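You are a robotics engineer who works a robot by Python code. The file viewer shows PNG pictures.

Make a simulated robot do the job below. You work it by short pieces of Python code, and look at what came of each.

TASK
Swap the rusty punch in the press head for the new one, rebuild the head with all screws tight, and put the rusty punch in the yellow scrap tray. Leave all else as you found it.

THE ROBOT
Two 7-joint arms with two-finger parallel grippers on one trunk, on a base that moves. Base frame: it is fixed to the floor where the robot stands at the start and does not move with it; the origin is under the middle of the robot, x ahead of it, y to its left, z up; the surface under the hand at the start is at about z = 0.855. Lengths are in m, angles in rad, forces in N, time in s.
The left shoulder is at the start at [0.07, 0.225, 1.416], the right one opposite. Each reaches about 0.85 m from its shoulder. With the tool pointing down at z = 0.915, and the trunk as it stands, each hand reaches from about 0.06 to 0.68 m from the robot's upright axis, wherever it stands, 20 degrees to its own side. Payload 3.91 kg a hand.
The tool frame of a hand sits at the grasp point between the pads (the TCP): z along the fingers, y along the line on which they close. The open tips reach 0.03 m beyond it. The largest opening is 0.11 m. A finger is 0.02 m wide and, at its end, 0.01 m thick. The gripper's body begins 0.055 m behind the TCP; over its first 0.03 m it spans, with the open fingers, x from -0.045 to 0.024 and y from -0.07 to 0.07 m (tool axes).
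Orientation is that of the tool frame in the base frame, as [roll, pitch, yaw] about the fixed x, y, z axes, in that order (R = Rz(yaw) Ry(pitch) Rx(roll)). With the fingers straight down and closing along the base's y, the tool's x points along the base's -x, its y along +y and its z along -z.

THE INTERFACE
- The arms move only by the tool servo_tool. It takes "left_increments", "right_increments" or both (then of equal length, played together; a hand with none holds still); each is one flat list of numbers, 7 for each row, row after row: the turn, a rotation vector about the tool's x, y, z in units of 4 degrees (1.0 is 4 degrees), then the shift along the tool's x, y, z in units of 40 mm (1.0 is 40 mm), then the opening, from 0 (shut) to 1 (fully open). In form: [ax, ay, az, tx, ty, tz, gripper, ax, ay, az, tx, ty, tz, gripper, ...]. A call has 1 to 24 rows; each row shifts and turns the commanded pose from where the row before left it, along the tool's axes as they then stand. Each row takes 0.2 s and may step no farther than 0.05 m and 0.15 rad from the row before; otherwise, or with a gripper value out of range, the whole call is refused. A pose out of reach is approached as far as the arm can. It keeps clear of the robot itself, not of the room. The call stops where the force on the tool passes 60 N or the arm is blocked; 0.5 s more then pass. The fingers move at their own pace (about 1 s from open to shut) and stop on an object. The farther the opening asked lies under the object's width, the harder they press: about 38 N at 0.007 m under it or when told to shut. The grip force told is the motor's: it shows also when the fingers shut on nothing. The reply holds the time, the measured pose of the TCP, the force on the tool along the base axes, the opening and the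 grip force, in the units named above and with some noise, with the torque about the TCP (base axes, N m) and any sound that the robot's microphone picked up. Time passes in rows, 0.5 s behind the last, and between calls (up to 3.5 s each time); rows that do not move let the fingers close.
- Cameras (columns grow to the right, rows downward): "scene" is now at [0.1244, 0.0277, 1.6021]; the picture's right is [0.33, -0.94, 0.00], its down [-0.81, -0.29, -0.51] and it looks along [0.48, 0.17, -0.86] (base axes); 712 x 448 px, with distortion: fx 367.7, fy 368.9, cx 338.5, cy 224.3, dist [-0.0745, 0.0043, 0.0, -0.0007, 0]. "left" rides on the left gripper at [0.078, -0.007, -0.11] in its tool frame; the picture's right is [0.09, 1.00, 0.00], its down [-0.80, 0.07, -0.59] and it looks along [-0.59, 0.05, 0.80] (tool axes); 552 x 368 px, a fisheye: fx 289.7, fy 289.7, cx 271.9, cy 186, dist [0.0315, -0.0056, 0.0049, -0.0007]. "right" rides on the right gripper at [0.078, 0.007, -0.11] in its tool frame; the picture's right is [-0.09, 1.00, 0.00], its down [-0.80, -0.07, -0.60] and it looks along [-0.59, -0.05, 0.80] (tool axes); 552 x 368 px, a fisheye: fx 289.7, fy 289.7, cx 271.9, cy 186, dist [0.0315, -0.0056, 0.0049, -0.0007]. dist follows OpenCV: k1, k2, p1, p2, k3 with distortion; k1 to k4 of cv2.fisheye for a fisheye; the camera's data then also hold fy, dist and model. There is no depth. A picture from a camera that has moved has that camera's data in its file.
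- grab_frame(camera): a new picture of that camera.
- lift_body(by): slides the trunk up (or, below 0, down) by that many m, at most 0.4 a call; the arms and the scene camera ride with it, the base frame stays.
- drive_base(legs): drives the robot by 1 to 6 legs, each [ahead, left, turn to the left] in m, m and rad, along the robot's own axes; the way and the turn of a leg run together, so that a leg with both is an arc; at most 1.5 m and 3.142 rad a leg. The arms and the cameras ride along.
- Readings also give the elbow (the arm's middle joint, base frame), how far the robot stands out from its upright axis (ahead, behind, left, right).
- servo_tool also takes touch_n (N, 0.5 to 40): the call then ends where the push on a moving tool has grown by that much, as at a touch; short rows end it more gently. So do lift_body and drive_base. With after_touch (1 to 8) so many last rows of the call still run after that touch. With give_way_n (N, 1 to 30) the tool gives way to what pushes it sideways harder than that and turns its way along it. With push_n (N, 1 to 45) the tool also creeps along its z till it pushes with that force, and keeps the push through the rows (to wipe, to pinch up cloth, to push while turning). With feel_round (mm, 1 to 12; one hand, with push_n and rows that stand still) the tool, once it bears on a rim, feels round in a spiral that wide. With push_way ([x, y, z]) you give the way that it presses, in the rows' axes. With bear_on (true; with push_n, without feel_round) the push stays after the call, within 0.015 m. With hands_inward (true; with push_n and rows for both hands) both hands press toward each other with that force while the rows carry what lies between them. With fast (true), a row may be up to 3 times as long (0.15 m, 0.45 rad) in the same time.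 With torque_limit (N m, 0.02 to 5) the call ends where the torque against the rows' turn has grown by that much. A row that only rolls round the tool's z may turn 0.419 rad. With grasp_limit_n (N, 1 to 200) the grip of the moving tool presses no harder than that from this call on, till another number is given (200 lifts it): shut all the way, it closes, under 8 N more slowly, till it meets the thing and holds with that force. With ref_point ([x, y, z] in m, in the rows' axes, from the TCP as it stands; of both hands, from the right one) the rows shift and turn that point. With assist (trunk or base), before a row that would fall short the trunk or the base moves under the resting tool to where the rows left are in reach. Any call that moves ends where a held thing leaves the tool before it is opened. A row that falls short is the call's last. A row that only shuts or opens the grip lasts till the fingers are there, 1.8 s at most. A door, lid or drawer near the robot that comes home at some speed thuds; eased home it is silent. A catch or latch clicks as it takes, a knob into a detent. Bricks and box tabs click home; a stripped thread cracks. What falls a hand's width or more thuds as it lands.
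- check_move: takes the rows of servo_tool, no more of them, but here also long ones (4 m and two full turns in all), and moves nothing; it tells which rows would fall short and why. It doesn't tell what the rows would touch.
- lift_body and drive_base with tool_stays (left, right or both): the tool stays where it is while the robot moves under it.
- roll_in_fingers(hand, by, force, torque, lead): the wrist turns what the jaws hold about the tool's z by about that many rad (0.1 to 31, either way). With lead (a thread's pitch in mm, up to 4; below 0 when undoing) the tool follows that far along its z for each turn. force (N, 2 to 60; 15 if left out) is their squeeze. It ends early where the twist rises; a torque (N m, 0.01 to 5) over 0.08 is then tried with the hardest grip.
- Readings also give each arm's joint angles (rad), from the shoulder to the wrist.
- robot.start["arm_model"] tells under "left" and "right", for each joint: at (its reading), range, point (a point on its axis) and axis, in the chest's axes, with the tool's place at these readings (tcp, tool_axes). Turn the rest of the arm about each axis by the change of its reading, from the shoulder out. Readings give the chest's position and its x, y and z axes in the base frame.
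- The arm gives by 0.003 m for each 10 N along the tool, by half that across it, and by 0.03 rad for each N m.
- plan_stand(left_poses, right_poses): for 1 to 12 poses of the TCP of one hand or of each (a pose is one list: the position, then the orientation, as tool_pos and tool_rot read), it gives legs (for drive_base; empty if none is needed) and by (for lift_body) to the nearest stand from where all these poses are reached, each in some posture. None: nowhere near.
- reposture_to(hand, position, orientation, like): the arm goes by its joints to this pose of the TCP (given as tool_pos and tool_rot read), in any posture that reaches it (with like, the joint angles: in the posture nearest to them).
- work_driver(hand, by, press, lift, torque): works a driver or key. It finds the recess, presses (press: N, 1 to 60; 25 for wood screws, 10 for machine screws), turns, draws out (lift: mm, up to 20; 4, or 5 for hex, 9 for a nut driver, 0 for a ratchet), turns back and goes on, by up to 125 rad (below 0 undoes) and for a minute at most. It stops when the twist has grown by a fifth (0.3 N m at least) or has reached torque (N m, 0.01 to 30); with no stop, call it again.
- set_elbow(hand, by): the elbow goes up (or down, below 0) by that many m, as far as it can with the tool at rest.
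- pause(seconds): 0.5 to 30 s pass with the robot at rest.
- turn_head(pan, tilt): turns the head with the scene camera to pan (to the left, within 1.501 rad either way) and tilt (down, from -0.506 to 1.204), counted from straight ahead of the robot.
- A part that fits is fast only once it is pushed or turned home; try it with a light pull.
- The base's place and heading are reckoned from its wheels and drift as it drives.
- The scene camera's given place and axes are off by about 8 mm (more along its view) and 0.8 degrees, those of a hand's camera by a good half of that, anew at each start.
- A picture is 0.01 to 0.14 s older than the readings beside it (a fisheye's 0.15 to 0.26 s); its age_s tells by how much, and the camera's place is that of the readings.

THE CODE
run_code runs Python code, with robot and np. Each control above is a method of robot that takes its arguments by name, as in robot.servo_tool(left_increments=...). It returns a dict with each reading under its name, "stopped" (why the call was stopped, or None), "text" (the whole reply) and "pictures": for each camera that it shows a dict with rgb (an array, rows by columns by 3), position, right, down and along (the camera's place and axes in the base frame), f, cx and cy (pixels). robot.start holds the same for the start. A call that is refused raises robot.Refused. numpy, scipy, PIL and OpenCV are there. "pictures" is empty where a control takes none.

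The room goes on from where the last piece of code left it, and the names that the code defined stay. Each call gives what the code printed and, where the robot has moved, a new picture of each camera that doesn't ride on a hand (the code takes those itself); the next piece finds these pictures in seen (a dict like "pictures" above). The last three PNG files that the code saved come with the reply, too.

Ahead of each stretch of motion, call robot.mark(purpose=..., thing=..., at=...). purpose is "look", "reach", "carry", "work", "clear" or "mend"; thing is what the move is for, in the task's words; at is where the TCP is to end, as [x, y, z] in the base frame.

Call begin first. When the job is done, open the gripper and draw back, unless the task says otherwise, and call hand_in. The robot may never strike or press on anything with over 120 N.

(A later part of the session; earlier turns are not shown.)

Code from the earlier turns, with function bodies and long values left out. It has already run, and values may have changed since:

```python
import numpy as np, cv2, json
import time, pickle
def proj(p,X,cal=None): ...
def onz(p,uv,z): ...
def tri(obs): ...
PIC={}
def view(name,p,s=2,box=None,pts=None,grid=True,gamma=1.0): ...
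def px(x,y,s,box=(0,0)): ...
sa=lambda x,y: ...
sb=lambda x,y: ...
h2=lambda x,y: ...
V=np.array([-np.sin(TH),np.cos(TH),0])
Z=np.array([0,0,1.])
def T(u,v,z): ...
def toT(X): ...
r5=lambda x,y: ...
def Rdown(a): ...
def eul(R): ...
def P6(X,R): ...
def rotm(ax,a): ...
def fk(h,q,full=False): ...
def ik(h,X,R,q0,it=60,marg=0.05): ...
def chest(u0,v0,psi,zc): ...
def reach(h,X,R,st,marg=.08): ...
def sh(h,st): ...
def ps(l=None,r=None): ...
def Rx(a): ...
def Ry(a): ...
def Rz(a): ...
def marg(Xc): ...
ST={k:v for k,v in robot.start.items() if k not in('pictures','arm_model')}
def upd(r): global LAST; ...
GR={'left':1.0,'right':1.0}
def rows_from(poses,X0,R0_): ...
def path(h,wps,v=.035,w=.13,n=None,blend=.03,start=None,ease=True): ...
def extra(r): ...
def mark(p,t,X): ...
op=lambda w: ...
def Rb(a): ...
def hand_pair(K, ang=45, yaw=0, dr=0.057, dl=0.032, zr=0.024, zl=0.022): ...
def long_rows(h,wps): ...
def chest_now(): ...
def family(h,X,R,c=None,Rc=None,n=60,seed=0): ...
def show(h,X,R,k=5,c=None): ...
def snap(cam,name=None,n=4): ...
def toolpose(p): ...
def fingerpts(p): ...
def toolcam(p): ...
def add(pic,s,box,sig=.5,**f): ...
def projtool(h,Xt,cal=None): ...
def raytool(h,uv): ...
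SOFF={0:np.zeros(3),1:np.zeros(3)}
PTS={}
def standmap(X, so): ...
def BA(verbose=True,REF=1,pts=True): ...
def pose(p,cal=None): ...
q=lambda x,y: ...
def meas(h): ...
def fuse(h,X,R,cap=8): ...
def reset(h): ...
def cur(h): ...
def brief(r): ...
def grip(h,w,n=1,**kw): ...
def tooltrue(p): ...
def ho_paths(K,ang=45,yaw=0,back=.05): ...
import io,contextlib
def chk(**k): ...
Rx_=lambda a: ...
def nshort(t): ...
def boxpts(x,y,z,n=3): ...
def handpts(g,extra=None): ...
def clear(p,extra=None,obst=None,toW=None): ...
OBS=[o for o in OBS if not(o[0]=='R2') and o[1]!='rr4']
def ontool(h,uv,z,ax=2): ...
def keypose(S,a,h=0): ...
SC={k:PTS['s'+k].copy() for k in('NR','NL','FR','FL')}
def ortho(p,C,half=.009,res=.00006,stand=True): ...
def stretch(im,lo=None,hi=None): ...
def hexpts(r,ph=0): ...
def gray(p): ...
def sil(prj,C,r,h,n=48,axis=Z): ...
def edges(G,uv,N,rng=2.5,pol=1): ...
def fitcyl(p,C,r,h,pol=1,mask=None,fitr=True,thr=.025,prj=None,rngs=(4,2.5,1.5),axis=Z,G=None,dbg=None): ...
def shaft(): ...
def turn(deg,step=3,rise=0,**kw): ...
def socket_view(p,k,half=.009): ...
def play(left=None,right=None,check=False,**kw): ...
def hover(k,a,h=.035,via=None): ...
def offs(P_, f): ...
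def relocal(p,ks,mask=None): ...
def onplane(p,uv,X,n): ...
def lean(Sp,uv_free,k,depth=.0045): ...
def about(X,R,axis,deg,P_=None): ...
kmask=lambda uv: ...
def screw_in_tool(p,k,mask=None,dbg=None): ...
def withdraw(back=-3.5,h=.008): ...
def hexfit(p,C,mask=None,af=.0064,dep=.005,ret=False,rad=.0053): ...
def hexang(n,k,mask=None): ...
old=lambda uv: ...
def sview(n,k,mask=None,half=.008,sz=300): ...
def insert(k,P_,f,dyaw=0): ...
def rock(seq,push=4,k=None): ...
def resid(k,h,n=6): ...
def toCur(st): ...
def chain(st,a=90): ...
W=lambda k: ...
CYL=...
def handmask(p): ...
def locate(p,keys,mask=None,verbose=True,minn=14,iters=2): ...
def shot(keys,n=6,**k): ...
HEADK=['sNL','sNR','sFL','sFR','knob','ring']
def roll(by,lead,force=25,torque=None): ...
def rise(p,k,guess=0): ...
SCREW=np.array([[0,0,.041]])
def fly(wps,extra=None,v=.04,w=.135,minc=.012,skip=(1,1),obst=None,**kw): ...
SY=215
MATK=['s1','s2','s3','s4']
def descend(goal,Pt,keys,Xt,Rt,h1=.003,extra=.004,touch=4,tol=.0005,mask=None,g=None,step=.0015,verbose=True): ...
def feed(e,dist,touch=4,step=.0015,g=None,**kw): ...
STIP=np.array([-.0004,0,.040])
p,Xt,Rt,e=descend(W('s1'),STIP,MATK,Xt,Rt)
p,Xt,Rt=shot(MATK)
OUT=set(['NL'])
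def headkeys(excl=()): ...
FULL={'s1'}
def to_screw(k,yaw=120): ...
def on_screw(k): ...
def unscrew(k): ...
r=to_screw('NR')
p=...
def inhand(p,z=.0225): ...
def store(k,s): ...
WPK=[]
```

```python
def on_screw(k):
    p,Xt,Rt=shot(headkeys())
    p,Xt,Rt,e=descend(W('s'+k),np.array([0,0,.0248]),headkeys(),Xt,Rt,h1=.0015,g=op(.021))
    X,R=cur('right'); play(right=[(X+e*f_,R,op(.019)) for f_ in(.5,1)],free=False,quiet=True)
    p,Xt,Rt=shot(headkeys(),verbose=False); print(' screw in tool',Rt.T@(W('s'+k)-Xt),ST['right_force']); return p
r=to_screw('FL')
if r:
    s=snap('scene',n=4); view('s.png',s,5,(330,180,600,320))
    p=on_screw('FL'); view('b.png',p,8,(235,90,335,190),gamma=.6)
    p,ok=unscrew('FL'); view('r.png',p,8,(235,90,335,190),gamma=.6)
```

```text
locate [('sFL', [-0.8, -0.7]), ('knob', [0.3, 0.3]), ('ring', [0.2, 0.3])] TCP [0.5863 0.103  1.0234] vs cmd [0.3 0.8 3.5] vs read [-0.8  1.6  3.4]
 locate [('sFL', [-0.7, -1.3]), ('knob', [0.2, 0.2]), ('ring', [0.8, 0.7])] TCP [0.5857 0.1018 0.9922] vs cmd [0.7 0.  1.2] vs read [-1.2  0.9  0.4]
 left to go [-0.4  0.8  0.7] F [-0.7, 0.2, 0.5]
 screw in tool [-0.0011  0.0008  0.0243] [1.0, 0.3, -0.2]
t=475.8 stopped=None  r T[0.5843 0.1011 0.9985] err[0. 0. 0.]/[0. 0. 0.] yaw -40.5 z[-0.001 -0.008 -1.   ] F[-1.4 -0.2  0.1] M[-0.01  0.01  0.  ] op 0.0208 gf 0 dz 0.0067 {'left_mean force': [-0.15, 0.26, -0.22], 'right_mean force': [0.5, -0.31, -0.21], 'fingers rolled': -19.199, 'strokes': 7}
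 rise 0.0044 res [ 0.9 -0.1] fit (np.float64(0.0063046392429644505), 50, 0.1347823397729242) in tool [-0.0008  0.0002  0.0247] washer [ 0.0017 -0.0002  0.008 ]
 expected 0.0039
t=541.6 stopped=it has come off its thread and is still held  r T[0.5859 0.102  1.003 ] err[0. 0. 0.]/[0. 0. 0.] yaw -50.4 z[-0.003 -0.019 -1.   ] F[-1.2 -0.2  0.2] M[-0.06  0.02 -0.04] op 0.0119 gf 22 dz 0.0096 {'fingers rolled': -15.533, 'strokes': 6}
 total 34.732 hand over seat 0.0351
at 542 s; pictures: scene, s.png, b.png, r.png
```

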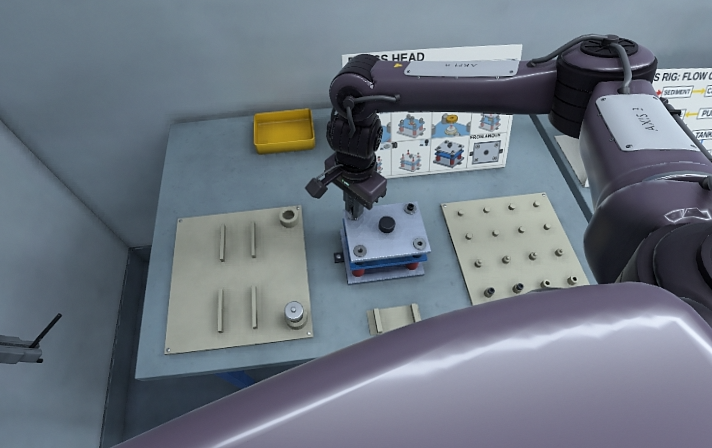

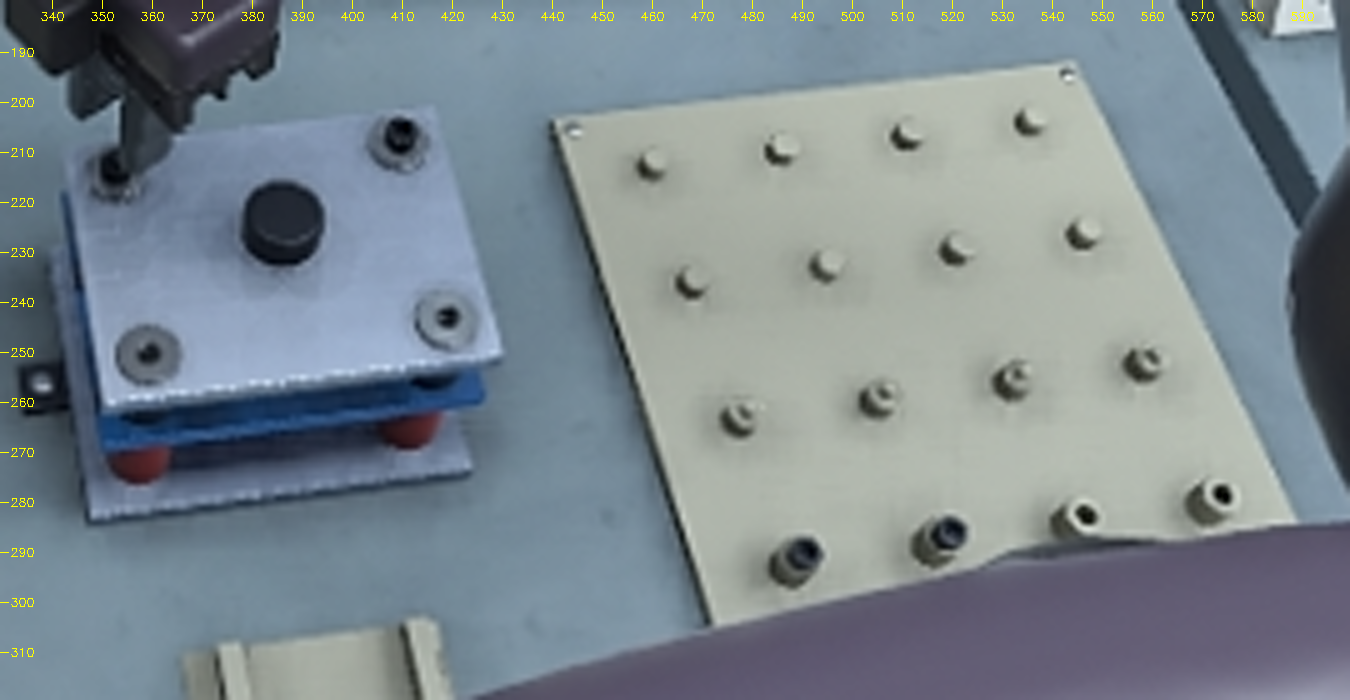

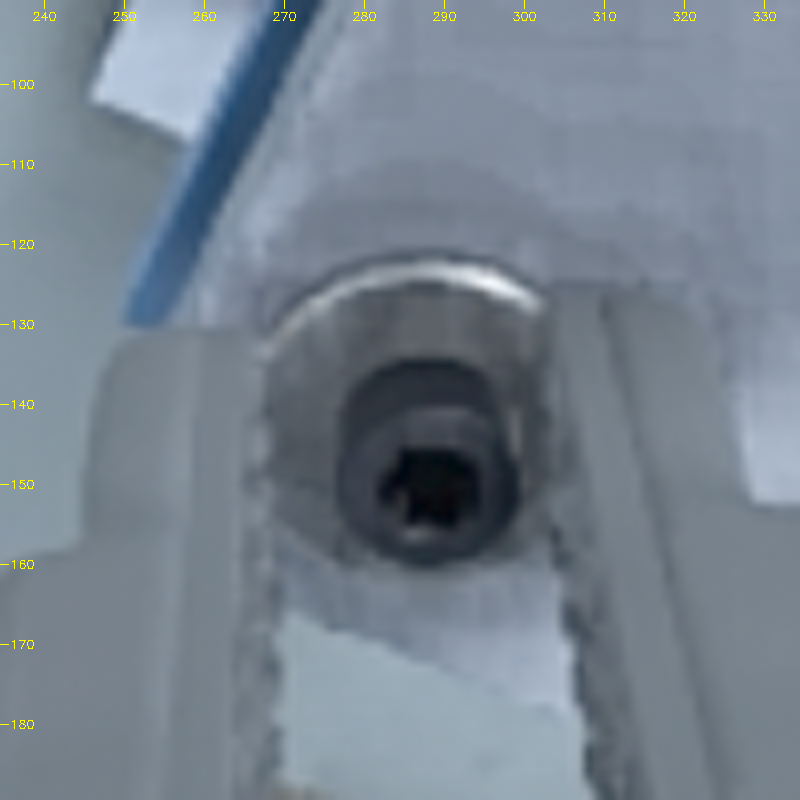

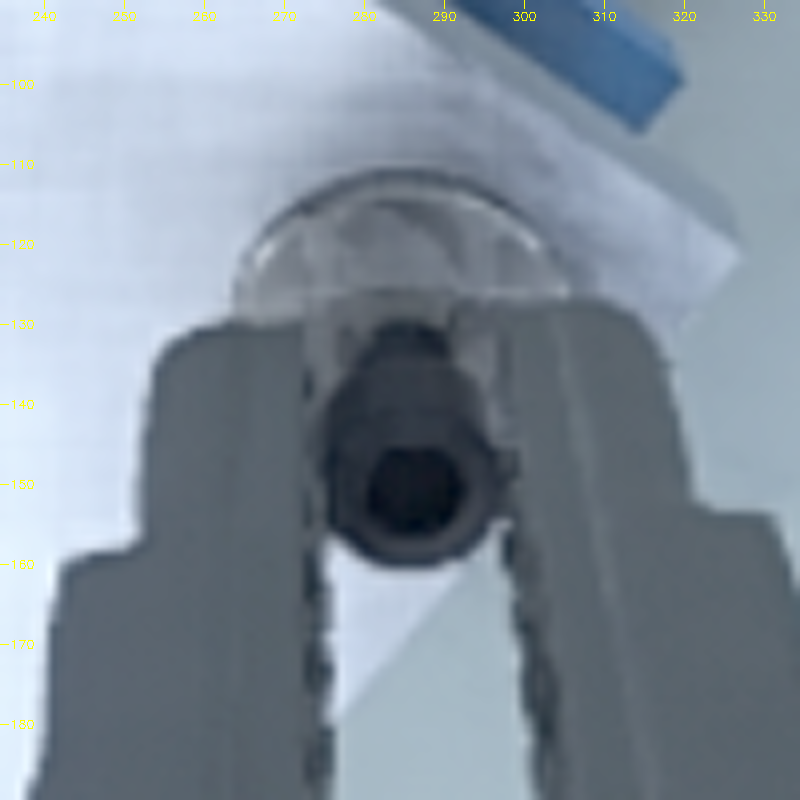

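```python
dep=store('FL','s3')
s=snap('scene',n=4); view('s.png',s,8,(330,190,450,290))
```

```text
locate [('s3', [-1.0, 0.3]), ('s4', [-0.1, 0.6]), ('hs2', [0.8, -0.5]), ('hs1', [-0.0, -0.2])] TCP [ 0.4183 -0.2961  0.9357] vs cmd [1.9 1.7 0.4] vs read [1.6 1.3 0.2]
 in hand (array([286.0003, 149.6476]), array([-0.    , -0.    ,  0.0225]), (13, 0.1137051044127057))
 locate [('s3', [0.8, 0.5]), ('s4', [-1.4, 0.2]), ('hs2', [0.1, -0.6]), ('hs1', [-0.1, -0.1])] TCP [ 0.4181 -0.2961  0.9171] vs cmd [3.8 3.5 0.5] vs read [ 2.5  3.1 -0.1]
 left to go [-1.9 -1.9 -3.1] F [-0.2, 0.5, 0.8]
 locate [('s3', [-1.1, -0.0]), ('s4', [-0.2, 0.9]), ('hs2', [0.9, -0.3]), ('hs1', [-0.1, -0.1])] TCP [ 0.4144 -0.2983  0.9159] vs cmd [1.9 3.2 0.3] vs read [ 0.7  3.5 -0.4]
 left to go [ 1.7  0.3 -1.8]
 feed stopped in row 11  F [-0.1 -0.5  2. ] went 0.0131
 locate [('s4', [-0.7, 1.0]), ('hs2', [0.5, -0.4]), ('hs1', [-0.2, -0.1])] TCP [ 0.416  -0.2991  0.9039] vs cmd [1.8 2.2 1.4] vs read [0.2 2.6 1.4]
tip depth 0.0101
at 553 s; pictures: scene, b.png, a.png, s.png
```

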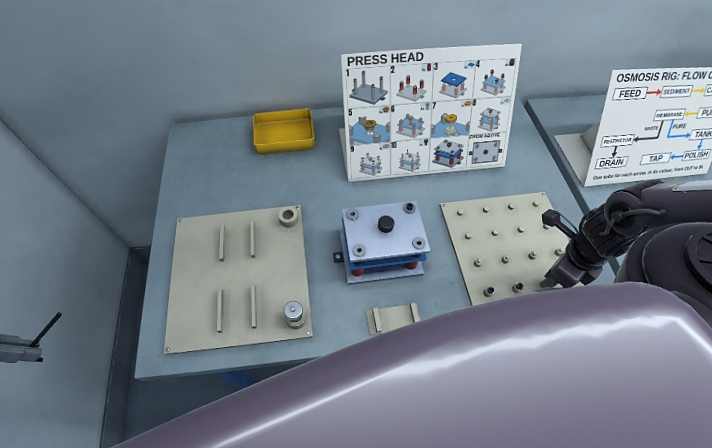

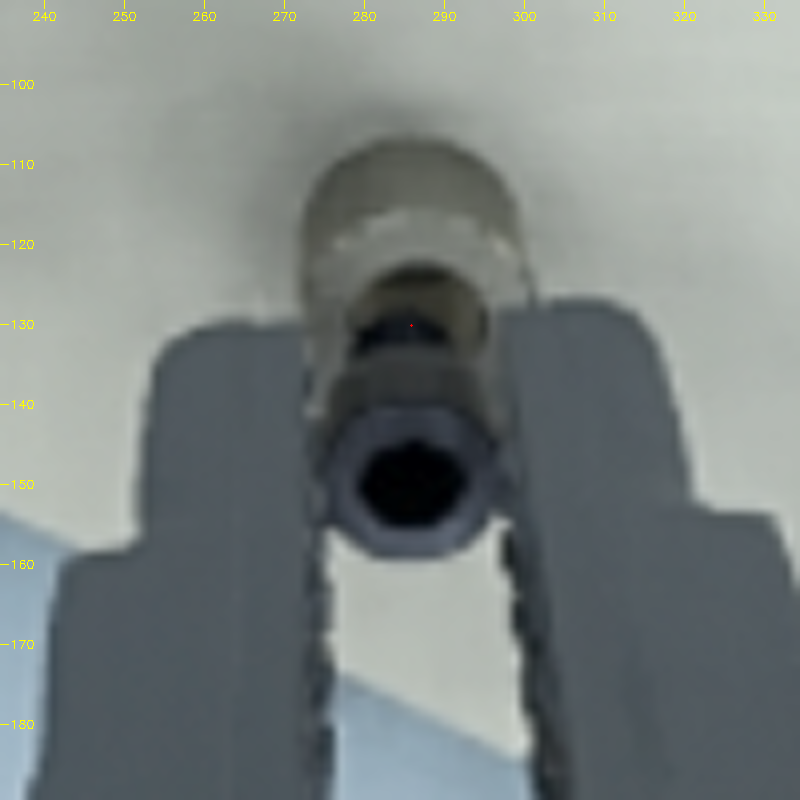

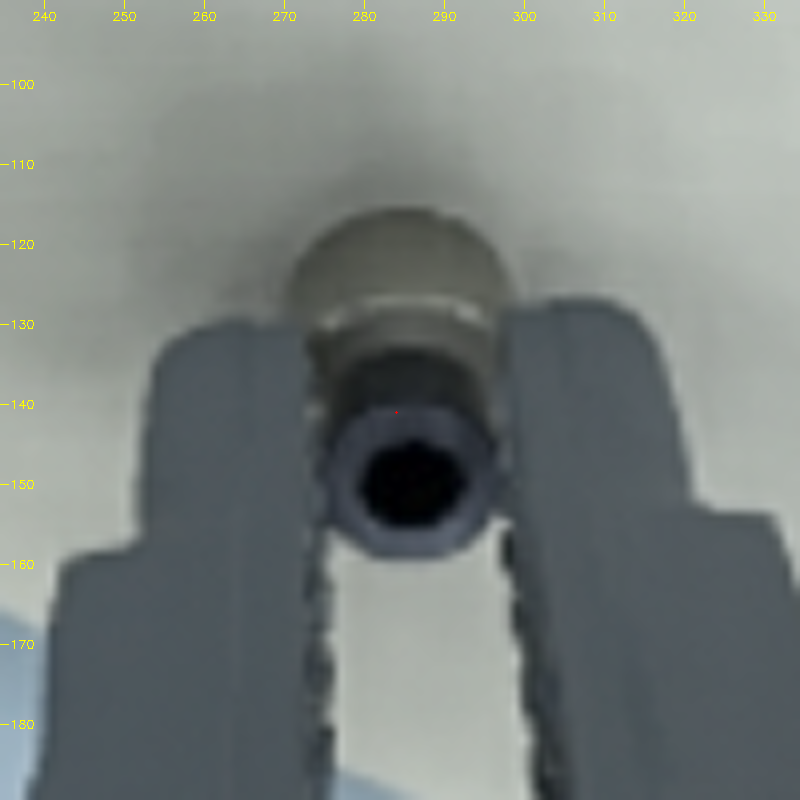

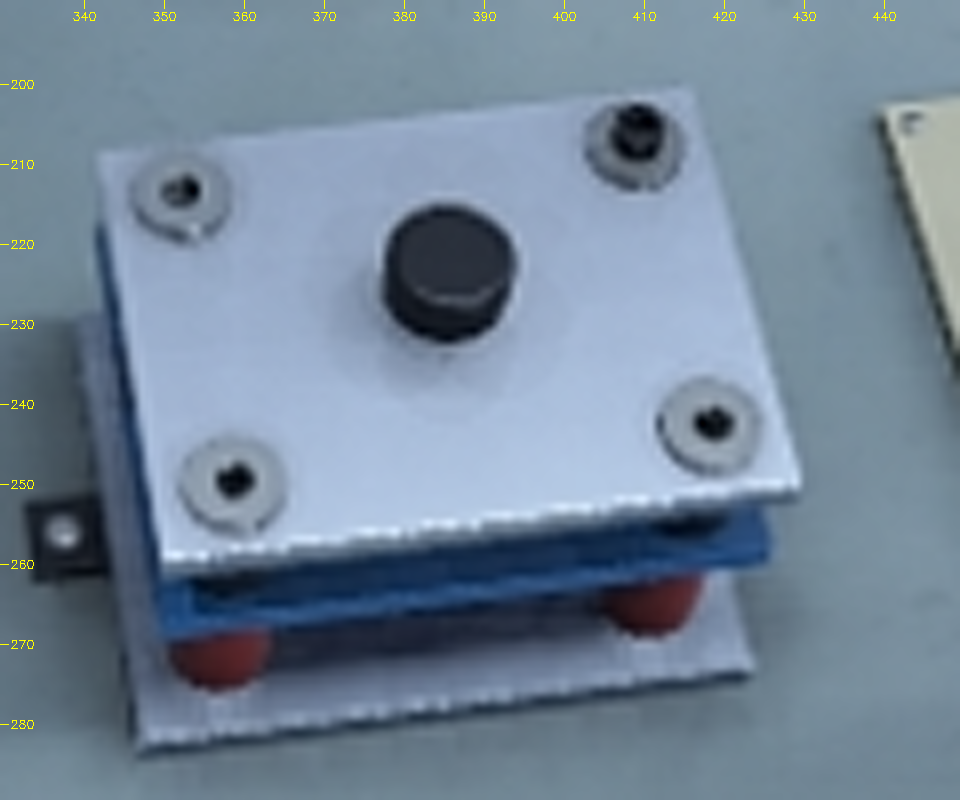

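```python
CYL.update({'wNL':(.0045,0,1),'wNR':(.0045,0,1),'wFL':(.0045,0,1),'wFR':(.0045,0,1)})
r=to_screw('FR')
if r:
    s=snap('scene',n=4); view('s.png',s,5,(330,180,600,320))
    p=on_screw('FR'); view('b.png',p,8,(235,90,335,190),gamma=.6)
    p,ok=unscrew('FR'); view('r.png',p,8,(235,90,335,190),gamma=.6)
```

```text
locate [('sFR', [0.0, -0.0])] TCP [ 0.5854 -0.0152  1.0194] vs cmd [-0.8  0.9 -0.3] vs read [-0.8 -0.8  0. ]
 locate [('sFR', [-0.0, -0.0])] TCP [ 0.588  -0.0169  0.9947] vs cmd [ 0.9  0.9 -0.1] vs read [ 0.7  0.8 -0.9]
 left to go [-1.8  0.1 -1.7] F [0.0, 0.1, -0.4]
 locate [('sFR', [-0.0, -0.0])] TCP [ 0.5869 -0.0175  0.9949] vs cmd [1.6 0.3 0.3] vs read [ 1.7 -0.1 -1.2]
 left to go [-0.6  0.6 -1.9]
 screw in tool [-0.0008 -0.0003  0.0266] [0.2, -0.6, 0.4]
t=634.4 stopped=None  r T[ 0.5852 -0.0189  0.9988] err[0. 0. 0.]/[0. 0. 0.] yaw -60.3 z[ 0.    -0.008 -1.   ] F[1.  0.4 0.3] M[-0.02 -0.   -0.03] op 0.0207 gf 0 dz 0.0052 {'left_mean force': [-0.16, 0.08, -0.16], 'right_mean force': [0.2, 0.13, -0.25], 'fingers rolled': -18.85, 'strokes': 7}
 rise 0.0029 res [ 0.2 -0. ] fit (np.float64(0.006257514982125848), 49, 0.11846561216960882) in tool [-0.0005  0.0002  0.028 ] washer [-0.0016 -0.0008  0.008 ]
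 expected 0.0039
t=689.0 stopped=it has come off its thread and is still held  r T[ 0.5857 -0.0197  1.0006] err[0. 0. 0.]/[0. 0. 0.] yaw -70.0 z[ 0.004  0.    -1.   ] F[-0.6 -0.6 -0.8] M[0.01 0.04 0.01] op 0.0120 gf 21 dz 0.0077 {'fingers rolled': -12.392, 'strokes': 5}
 total 31.242 hand over seat 0.0309
at 689 s; pictures: scene, s.png, b.png, r.png
```

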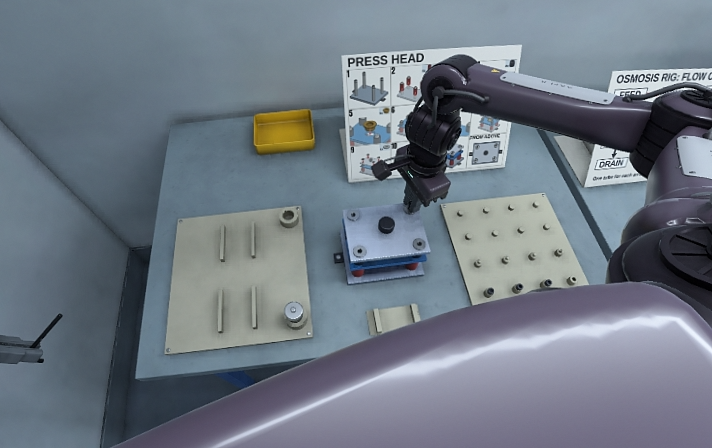

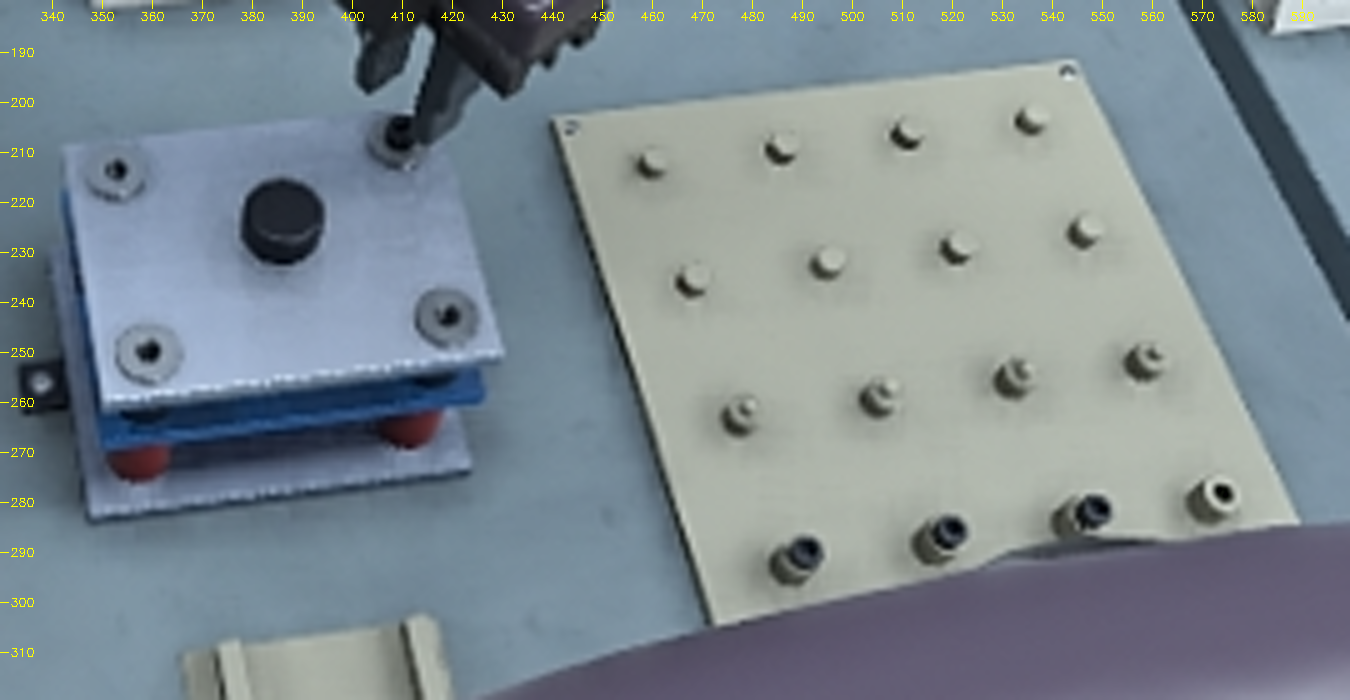

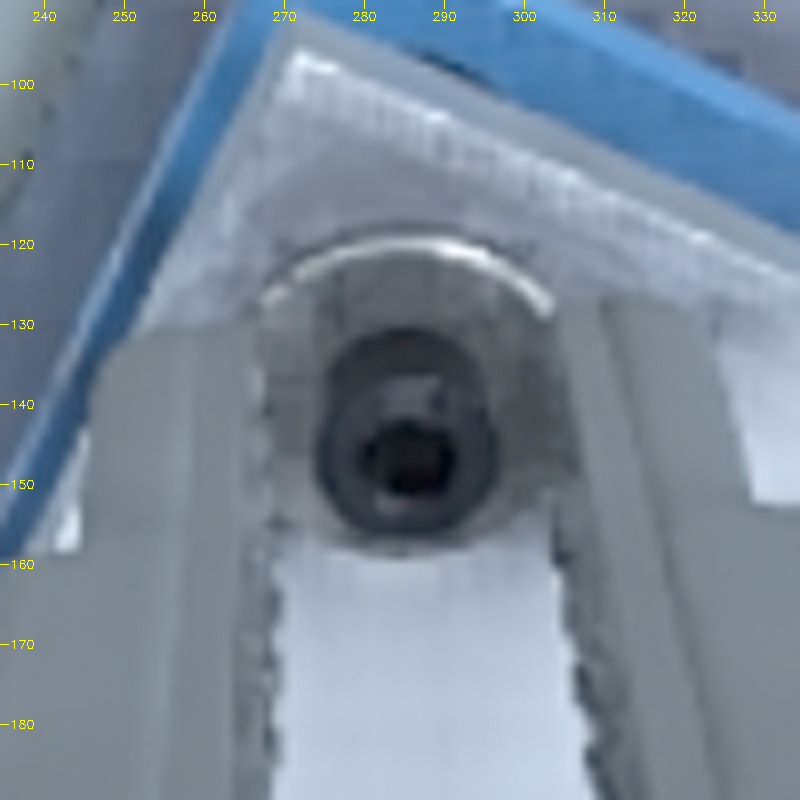

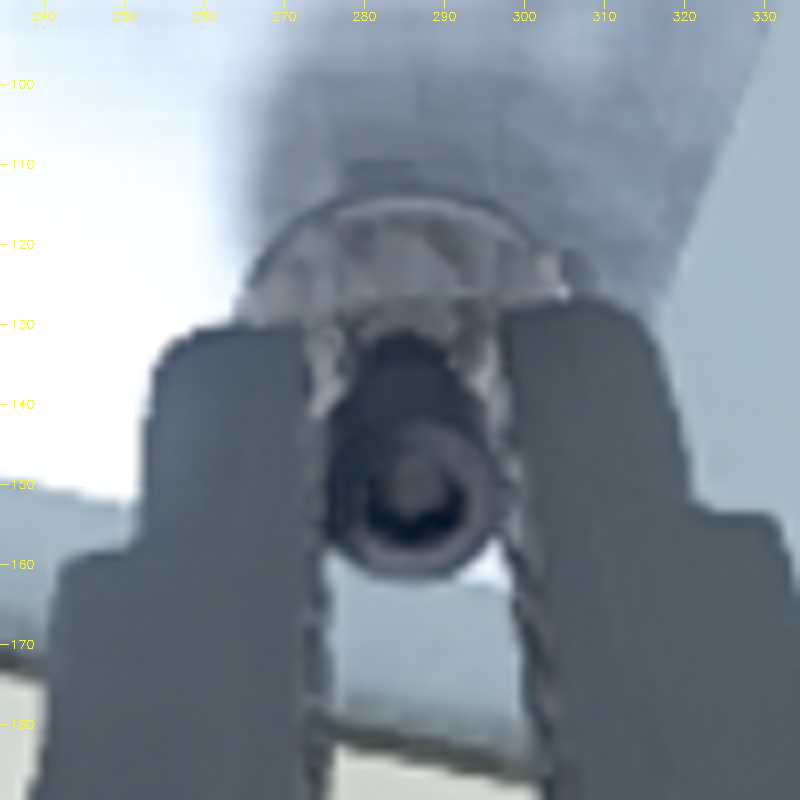

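```python
used={o[0] for o in OBS}
for n,p_ in PIC.items():
    if n in used or 'ob' not in p_ or len(p_['ob'])<3: continue
    hov=toolpose(p_)[0][2]>1.01 or (.925<toolpose(p_)[0][2]<.95)
    for k,uv,sg in p_['ob']:
        if k[0]=='h': continue
        if k in MATK and not hov and abs(uv[0]-286)<10: continue
        OBS.append((n,k,uv,max(sg,.3)*(1.5 if k=='knob' else 1)))
t0=time.time()
with contextlib.redirect_stdout(io.StringIO()) as f_: BA()
print('\n'.join(l for l in f_.getvalue().split('\n') if l[:3] in('{0:','lef','rig','sce','kno','rin') or l[:1]=='s'),time.time()-t0)
for s in MATK: PTS['h'+s]=PTS[s]+.008*Z
heldmask=lambda uv:(np.abs(uv[:,0]-285.5)<12)&(uv[:,1]>127.5)
_shot=shot
def shot(keys,n=6,mask=None,**k):
    if mask is None and GR['right']==0: mask=heldmask
    return _shot(keys,n,mask=mask,**k)
_ih=inhand
inhand=lambda p,z=.021:_ih(p,z)
dep=store('FR','s4')
```

```text
left [ 0.29 -0.04 -0.32] [-2.1  1.   6.6] sd [0.08 0.07 0.07] [0.3 0.5 0.6]
right [-0.77 -0.01 -0.33] [-7.6  1.7 -1.8] sd [0.06 0.05 0.06] [0.2 0.4 0.5]
scene [-0.12  0.08  0.3 ] [-1.6  0.1  0.3] sd [0.2  0.13 0.08] [1.8 2.7 1.3]
{0: array([ 0.0012, -0.0031, -0.0009]), 2: array([ 0.0005, -0.0037, -0.0076]), 1: array([0., 0., 0.])} [0.0093 0.029 ]
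knob [0.5443 0.0459 0.9838] [0.4 0.4 0.6]
ring [0.6507 0.246  0.8817] [0.5 0.5 0.7]
s1 [ 0.4174 -0.1657  0.873 ] [0.5 0.5 0.9]
s2 [ 0.4184 -0.2313  0.873 ] [0.5 0.6 0.8]
s3 [ 0.4195 -0.2973  0.8729] [0.6 0.7 0.8]
s4 [ 0.4203 -0.3633  0.8727] [0.7 0.9 0.9]
sFL [0.5852 0.1061 0.9691] [0.4 0.4 0.6]
sFR [ 0.5869 -0.0133  0.9691] [0.4 0.4 0.7]
sNL [0.5016 0.1049 0.9688] [0.3 0.3 0.7]
sNR [ 0.5033 -0.0146  0.9689] [0.4 0.4 0.6] 43.1673903465271
 locate [('s4', [0.1, 1.2]), ('hs3', [-0.4, -1.1]), ('hs2', [0.5, 0.1]), ('hs1', [-0.1, -0.0])] TCP [ 0.4188 -0.3633  0.9342] vs cmd [ 1.5  1.8 -0.6] vs read [ 0.7  0.9 -0.8]
 in hand (array([286.2278, 152.3278]), array([-0.0006, -0.0001,  0.021 ]), (14, 0.09050566262668122))
 locate [('hs3', [-0.1, -0.4]), ('hs2', [0.4, 0.4]), ('hs1', [-0.6, -0.1])] TCP [ 0.4165 -0.3636  0.9164] vs cmd [ 0.9  3.8 -0.9] vs read [ 0.2  1.  -1.4]
 left to go [ 0.7 -2.  -2.7] F [-0.7, -0.9, -0.5]
 locate [('hs3', [-0.1, -0.4]), ('hs2', [0.2, 0.4]), ('hs1', [-0.4, -0.1])] TCP [ 0.4164 -0.3647  0.9149] vs cmd [ 0.1  4.6 -1.4] vs read [ 0.2  2.7 -2. ]
 left to go [ 0.8 -0.9 -1.2]
 feed stopped in row 6 ( F [ 0.6 -0.3 -0.7] went 0.0020
 locate [('hs3', [-0.0, -0.5]), ('hs2', [0.0, 0.4])] TCP [ 0.4177 -0.3663  0.9111] vs cmd [ 0.7  4.  -3.2] vs read [ 1.   2.4 -3.2]
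tip depth 0.0026
at 698 s; pictures: scene, b.png, a.png
```

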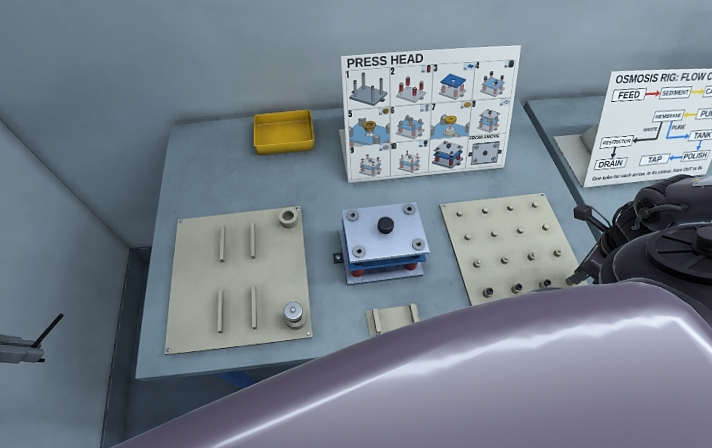

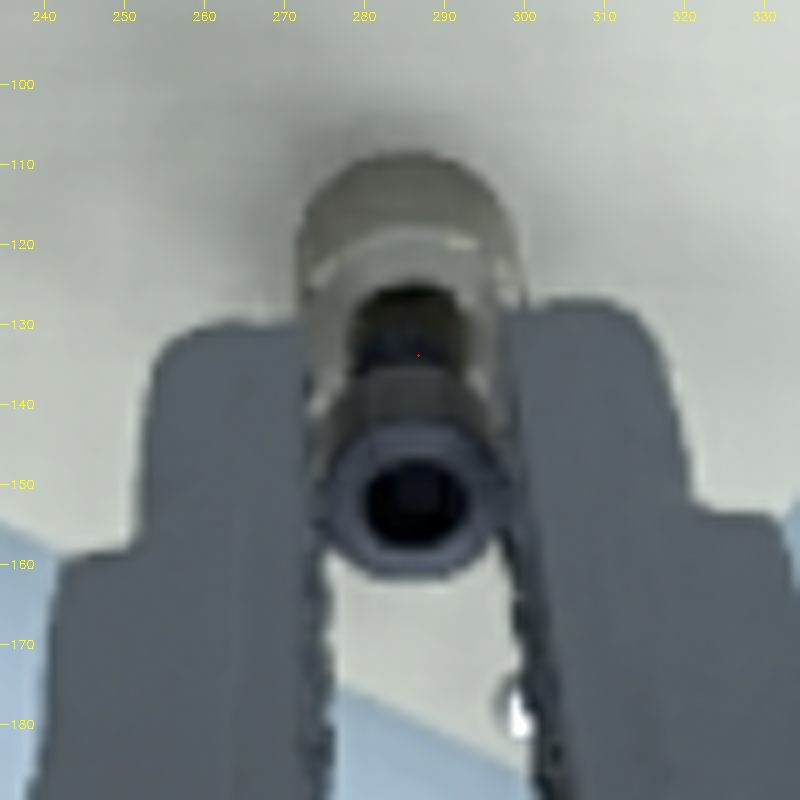

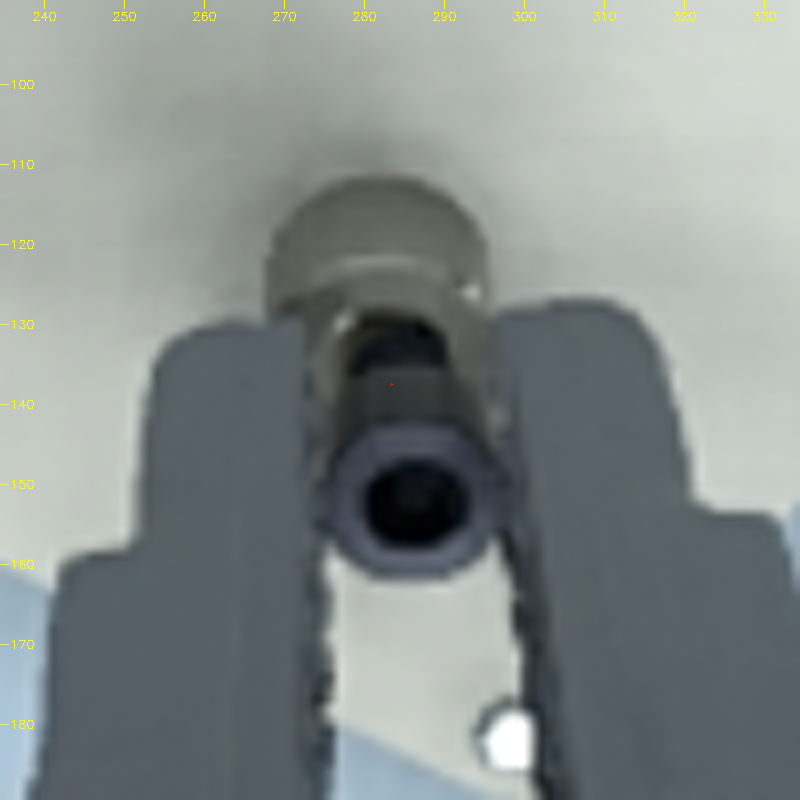

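```python
X,R=cur('right'); d=R@np.array([.0004,-.0019,0]); z0=meas('right')[0][2]
r=play(right=[(X+d*f_,R,0) for f_ in(.3,.6,.85,1,1,1,1,1,1,1)],push_n=3,free=False); print(z0-meas('right')[0][2])
p=snap('right',n=4); view('a.png',p,8,(235,90,335,190),gamma=.8)
```

```text
t=700.6 stopped=None
 l T[0.3406 0.6344 1.0795] err[ 0.7 -3.3  0.5]/[ 0.   0.  -0.1] yaw -51.6 z[ 0.099 -0.325 -0.94 ] F[-0.2 -0.   0.3] M[-0.02 -0.02  0.01] op 0.0047 gf 38
 r T[ 0.416  -0.3672  0.9038] err[ -0.3   1.3 -10.5]/[-0.1  0.   0.1] yaw -144.7 z[-0.001 -0.004 -1.   ] F[-0.8 -0.4  0.7] M[0.   0.01 0.03] op 0.0119 gf 22 {'left_mean force': [-0.08, 0.13, -0.1], 'right_mean force': [0.05, -0.17, -0.16], "right joints allow a turn about the tool's z of": [5.061, -0.873]}
0.010499999999999954
at 701 s; pictures: scene, a.png
```

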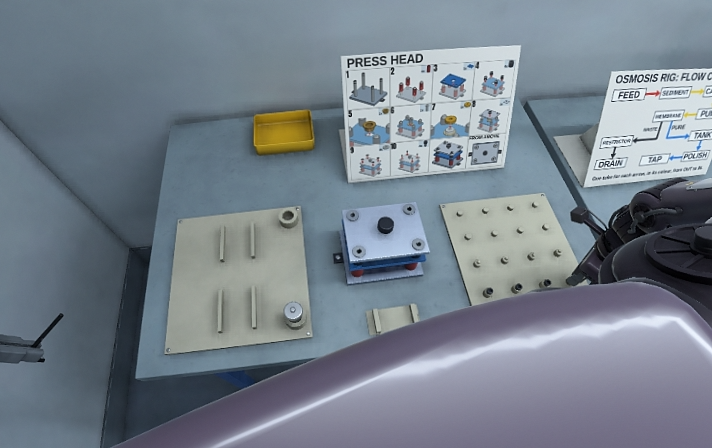

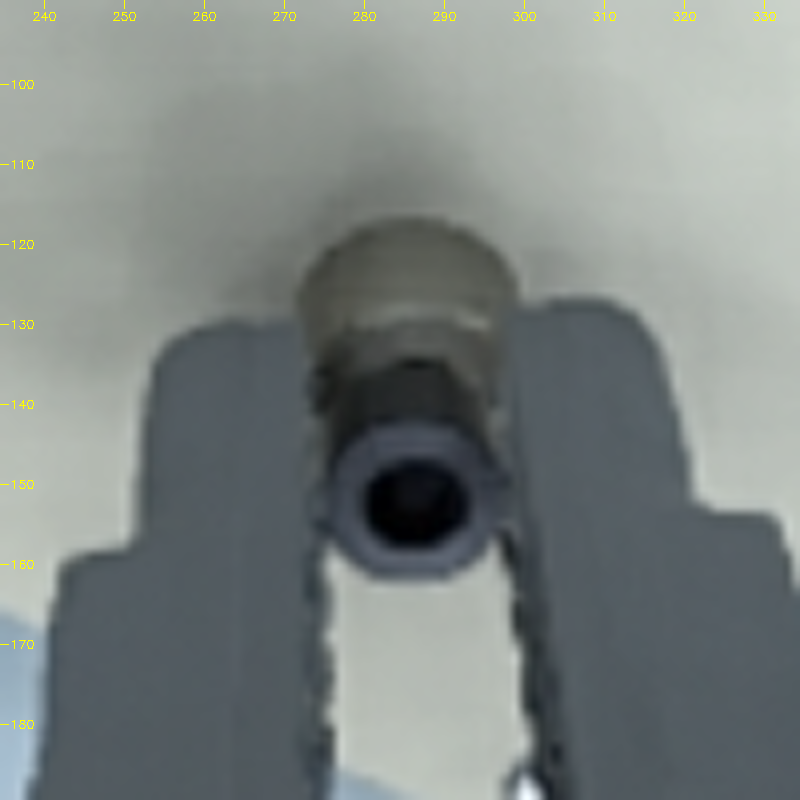

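```python
FULL.add('s4')
X,R=cur('right'); mark('clear','screw',X+.05*Z)
play(right=[(X,R,op(.018)),(X+.001*Z,R,op(.021))],free=False,quiet=True)
PY=180.4
Xk=W('knob')+.0125*Z; mark('reach','top plate',Xk)
r=fly([(X+.05*Z,R,op(.024)),(np.r_[(X[:2]*.65+Xk[:2]*.35),1.04],Rdown(200),op(.04)),(np.r_[Xk[:2],1.06],Rdown(PY),op(.05)),(Xk+.04*Z,)],skip=(3,0))
print(brief(r),ST['right_joint angles'])
for k in SC: PTS['w'+k]=PTS['s'+k]-.008*Z
WK=['wNL','wNR','wFL','wFR']
p,Xt,Rt=shot(['knob','ring']+WK,n=12); PK0=p; view('r.png',p,2.5,pts=proj(p,np.array([W(k) for k in PTS])))
```

```text
t=706.1 stopped=None
 l T[0.34   0.6369 1.0792] err[ 0.2 -0.7  0.2]/[-0.1 -0.  -0.1] yaw -51.6 z[ 0.101 -0.327 -0.94 ] F[ 0.5 -0.4 -1. ] M[-0.02 -0.02  0.  ] op 0.0047 gf 38
 r T[0.5432 0.0437 1.0393] err[-0.1  0.8  1.5]/[0.1 0.  0. ] yaw -179.5 z[-0.001  0.005 -1.   ] F[-0.1  0.3  1. ] M[ 0.02 -0.01 -0.01] op 0.0497 gf 0 [1.318, 1.042, -1.658, 1.871, -1.307, -0.209, -0.469]
 locate [('knob', [0.3, 0.4]), ('ring', [-0.1, -0.1]), ('wFL', [0.2, -0.1]), ('wFR', [-0.5, -0.3])] TCP [0.5434 0.0441 1.037 ] vs cmd [ 0.1  1.1 -0.8] vs read [ 0.2  0.3 -2.3]
at 706 s; pictures: scene, r.png
```

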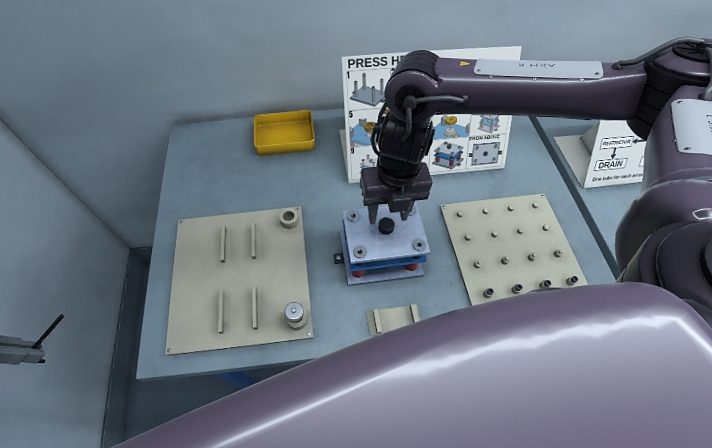

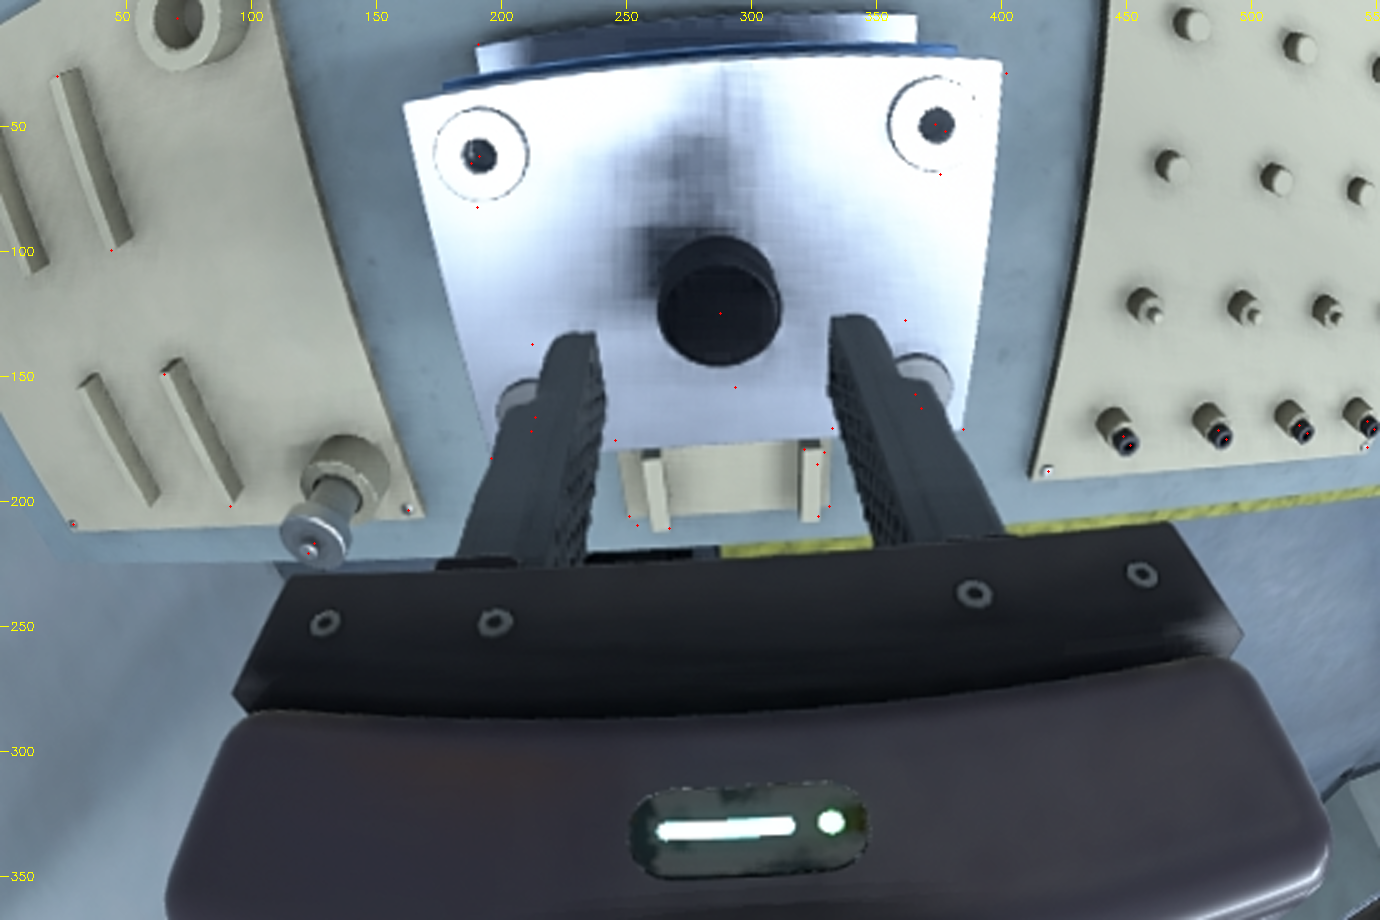

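```python
KP=np.array([0,0,.0125])
p,Xt,Rt,e=descend(W('knob'),KP,['knob','ring']+WK,Xt,Rt,h1=.001,g=op(.042))
X,R=cur('right'); Xg=X+np.r_[e[:2],0]
r=play(right=[(Xg,R,op(.035))]+[(Xg,R,0)]*5,free=False,grasp_limit_n=200)
PK1,Xt,Rt=shot(['ring']+WK,n=12,mask=lambda uv:np.zeros(len(uv),bool)); print('knob in tool',Rt.T@(W('knob')-Xt)); PK1_pose=(Xt,Rt); PK1_cmd=cur('right')
view('r.png',PK1,2.5)
```

```text
locate [('knob', [0.2, 0.7]), ('ring', [-0.2, -0.2]), ('wFL', [0.3, -0.2]), ('wFR', [-0.5, -0.2])] TCP [0.5435 0.04   0.9989] vs cmd [ 0.1 -1.1  0.8] vs read [ 0.6  0.5 -0.7]
 left to go [ 0.   2.2 -2.6] F [0.0, -0.6, -0.1]
 locate [('knob', [0.2, 0.7]), ('ring', [-0.2, -0.1]), ('wFL', [0.3, -0.1]), ('wFR', [-0.4, -0.3])] TCP [0.5432 0.0405 0.9986] vs cmd [-0.3 -2.8  1.5] vs read [-0.8 -1.5 -0.7]
 left to go [ 0.3  1.7 -2.3]
t=710.2 stopped=None
 l T[0.3402 0.6368 1.0792] err[ 0.3 -0.8  0.2]/[-0.1 -0.  -0.1] yaw -51.6 z[ 0.101 -0.327 -0.94 ] F[-0.3 -1.1 -0.1] M[0.   0.01 0.01] op 0.0047 gf 38
 r T[0.544  0.0423 0.9969] err[ 0.1 -2.7 -0.2]/[-0.3 -0.2 -0. ] yaw -179.6 z[ 0.003 -0.003 -1.   ] F[ 0.8 -1.4 -0.5] M[-0.03 -0.04  0.09] op 0.0316 gf 38 {'left_mean force': [-0.11, 0.2, -0.48], 'right_mean force': [0.77, -1.04, -0.06], "right joints allow a turn about the tool's z of": [3.491, -2.618]}
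 locate [('ring', [-0.4, 0.0]), ('wNL', [-0.3, 0.5]), ('wFL', [0.9, 0.0]), ('wFR', [-0.2, -0.2])] TCP [0.5444 0.0424 0.9971] vs cmd [ 0.6 -2.7 -0. ] vs read [0.4 0.1 0.2]
knob in tool [-0.0009  0.0001  0.0133]
at 710 s; pictures: scene, r.png
```

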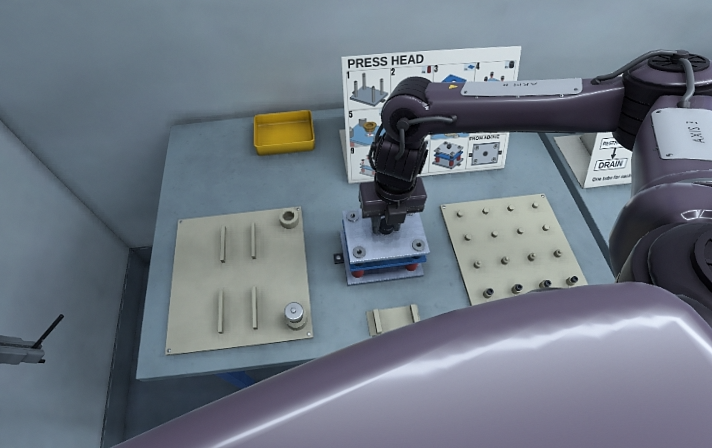

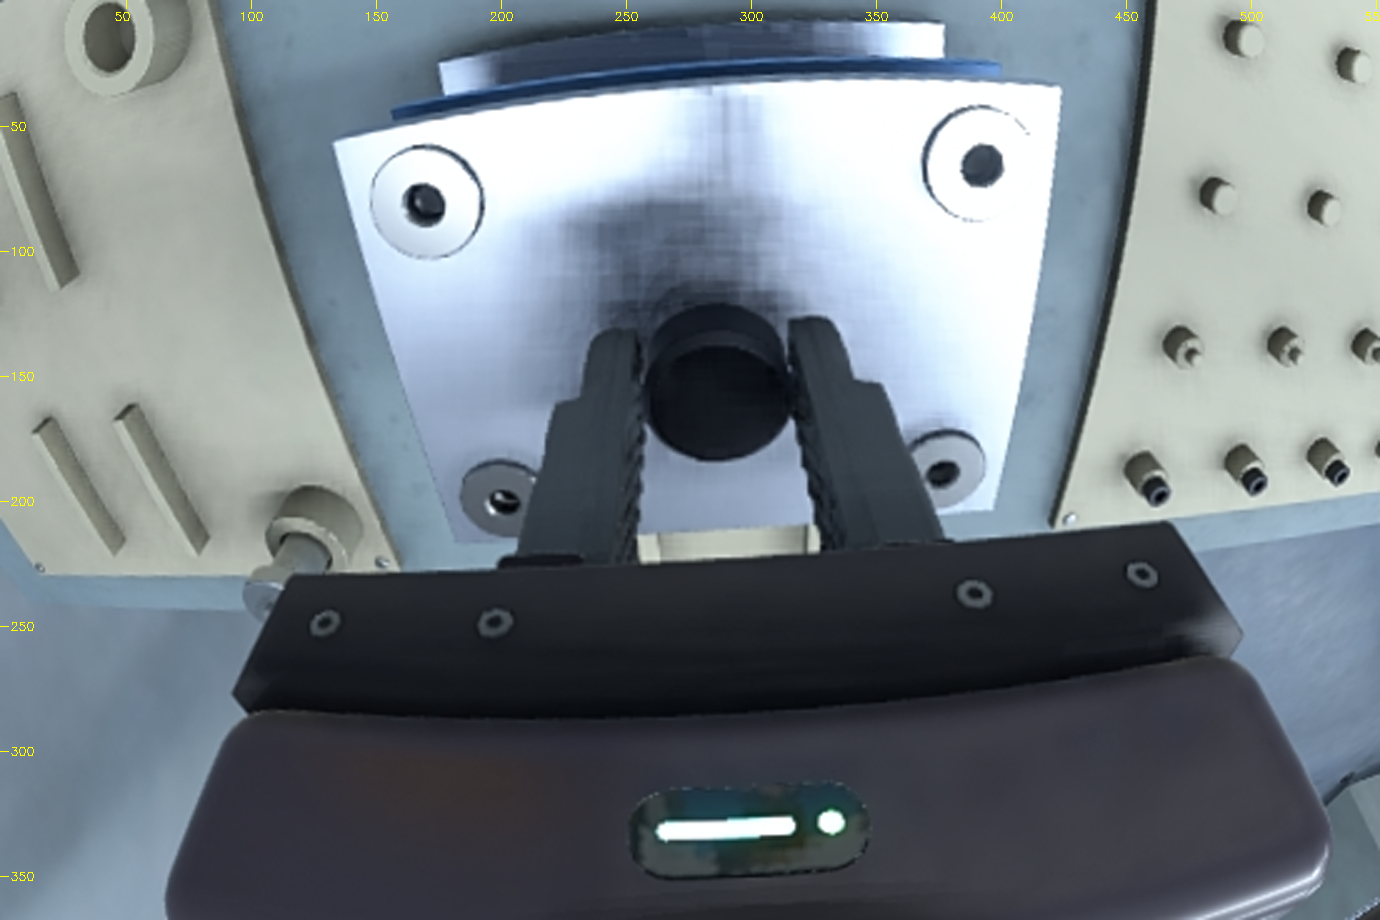

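```python
X,R=cur('right'); X=X-.0008*V; RAIL=standmap(T(.445,.3625,.874),SOFF[2])[0]
mark('carry','top plate',RAIL+.048*Z)
r=play(right=[(X+z*Z,R,0) for z in(.001,.002,.0035,.005,.007,.009,.011,.0135,.016,.019,.022,.022,.022)],touch_n=20,free=False)
PK2=snap('right','PK2',8); view('r.png',PK2,2.5); s=snap('scene',n=8); view('s.png',s,8,(330,190,450,290))
```

```text
t=713.0 stopped=None
 l T[0.3405 0.6368 1.0791] err[ 0.7 -0.8  0.1]/[-0.1 -0.  -0.1] yaw -51.6 z[ 0.101 -0.327 -0.94 ] F[-0.6 -0.4 -0.1] M[-0.   -0.03  0.  ] op 0.0047 gf 37
 r T[0.5452 0.0418 1.0209] err[ 1.3 -2.4  1.8]/[ 0.1 -0.   0. ] yaw -179.5 z[-0.     0.005 -1.   ] F[ 0.2 -0.1 -6.2] M[ 0.01 -0.03 -0.04] op 0.0316 gf 38 {'left_mean force': [-0.19, 0.19, -0.24], 'right_mean force': [0.08, 0.14, -6.76], "right joints allow a turn about the tool's z of": [3.491, -2.618]}
at 713 s; pictures: scene, r.png, s.png
```

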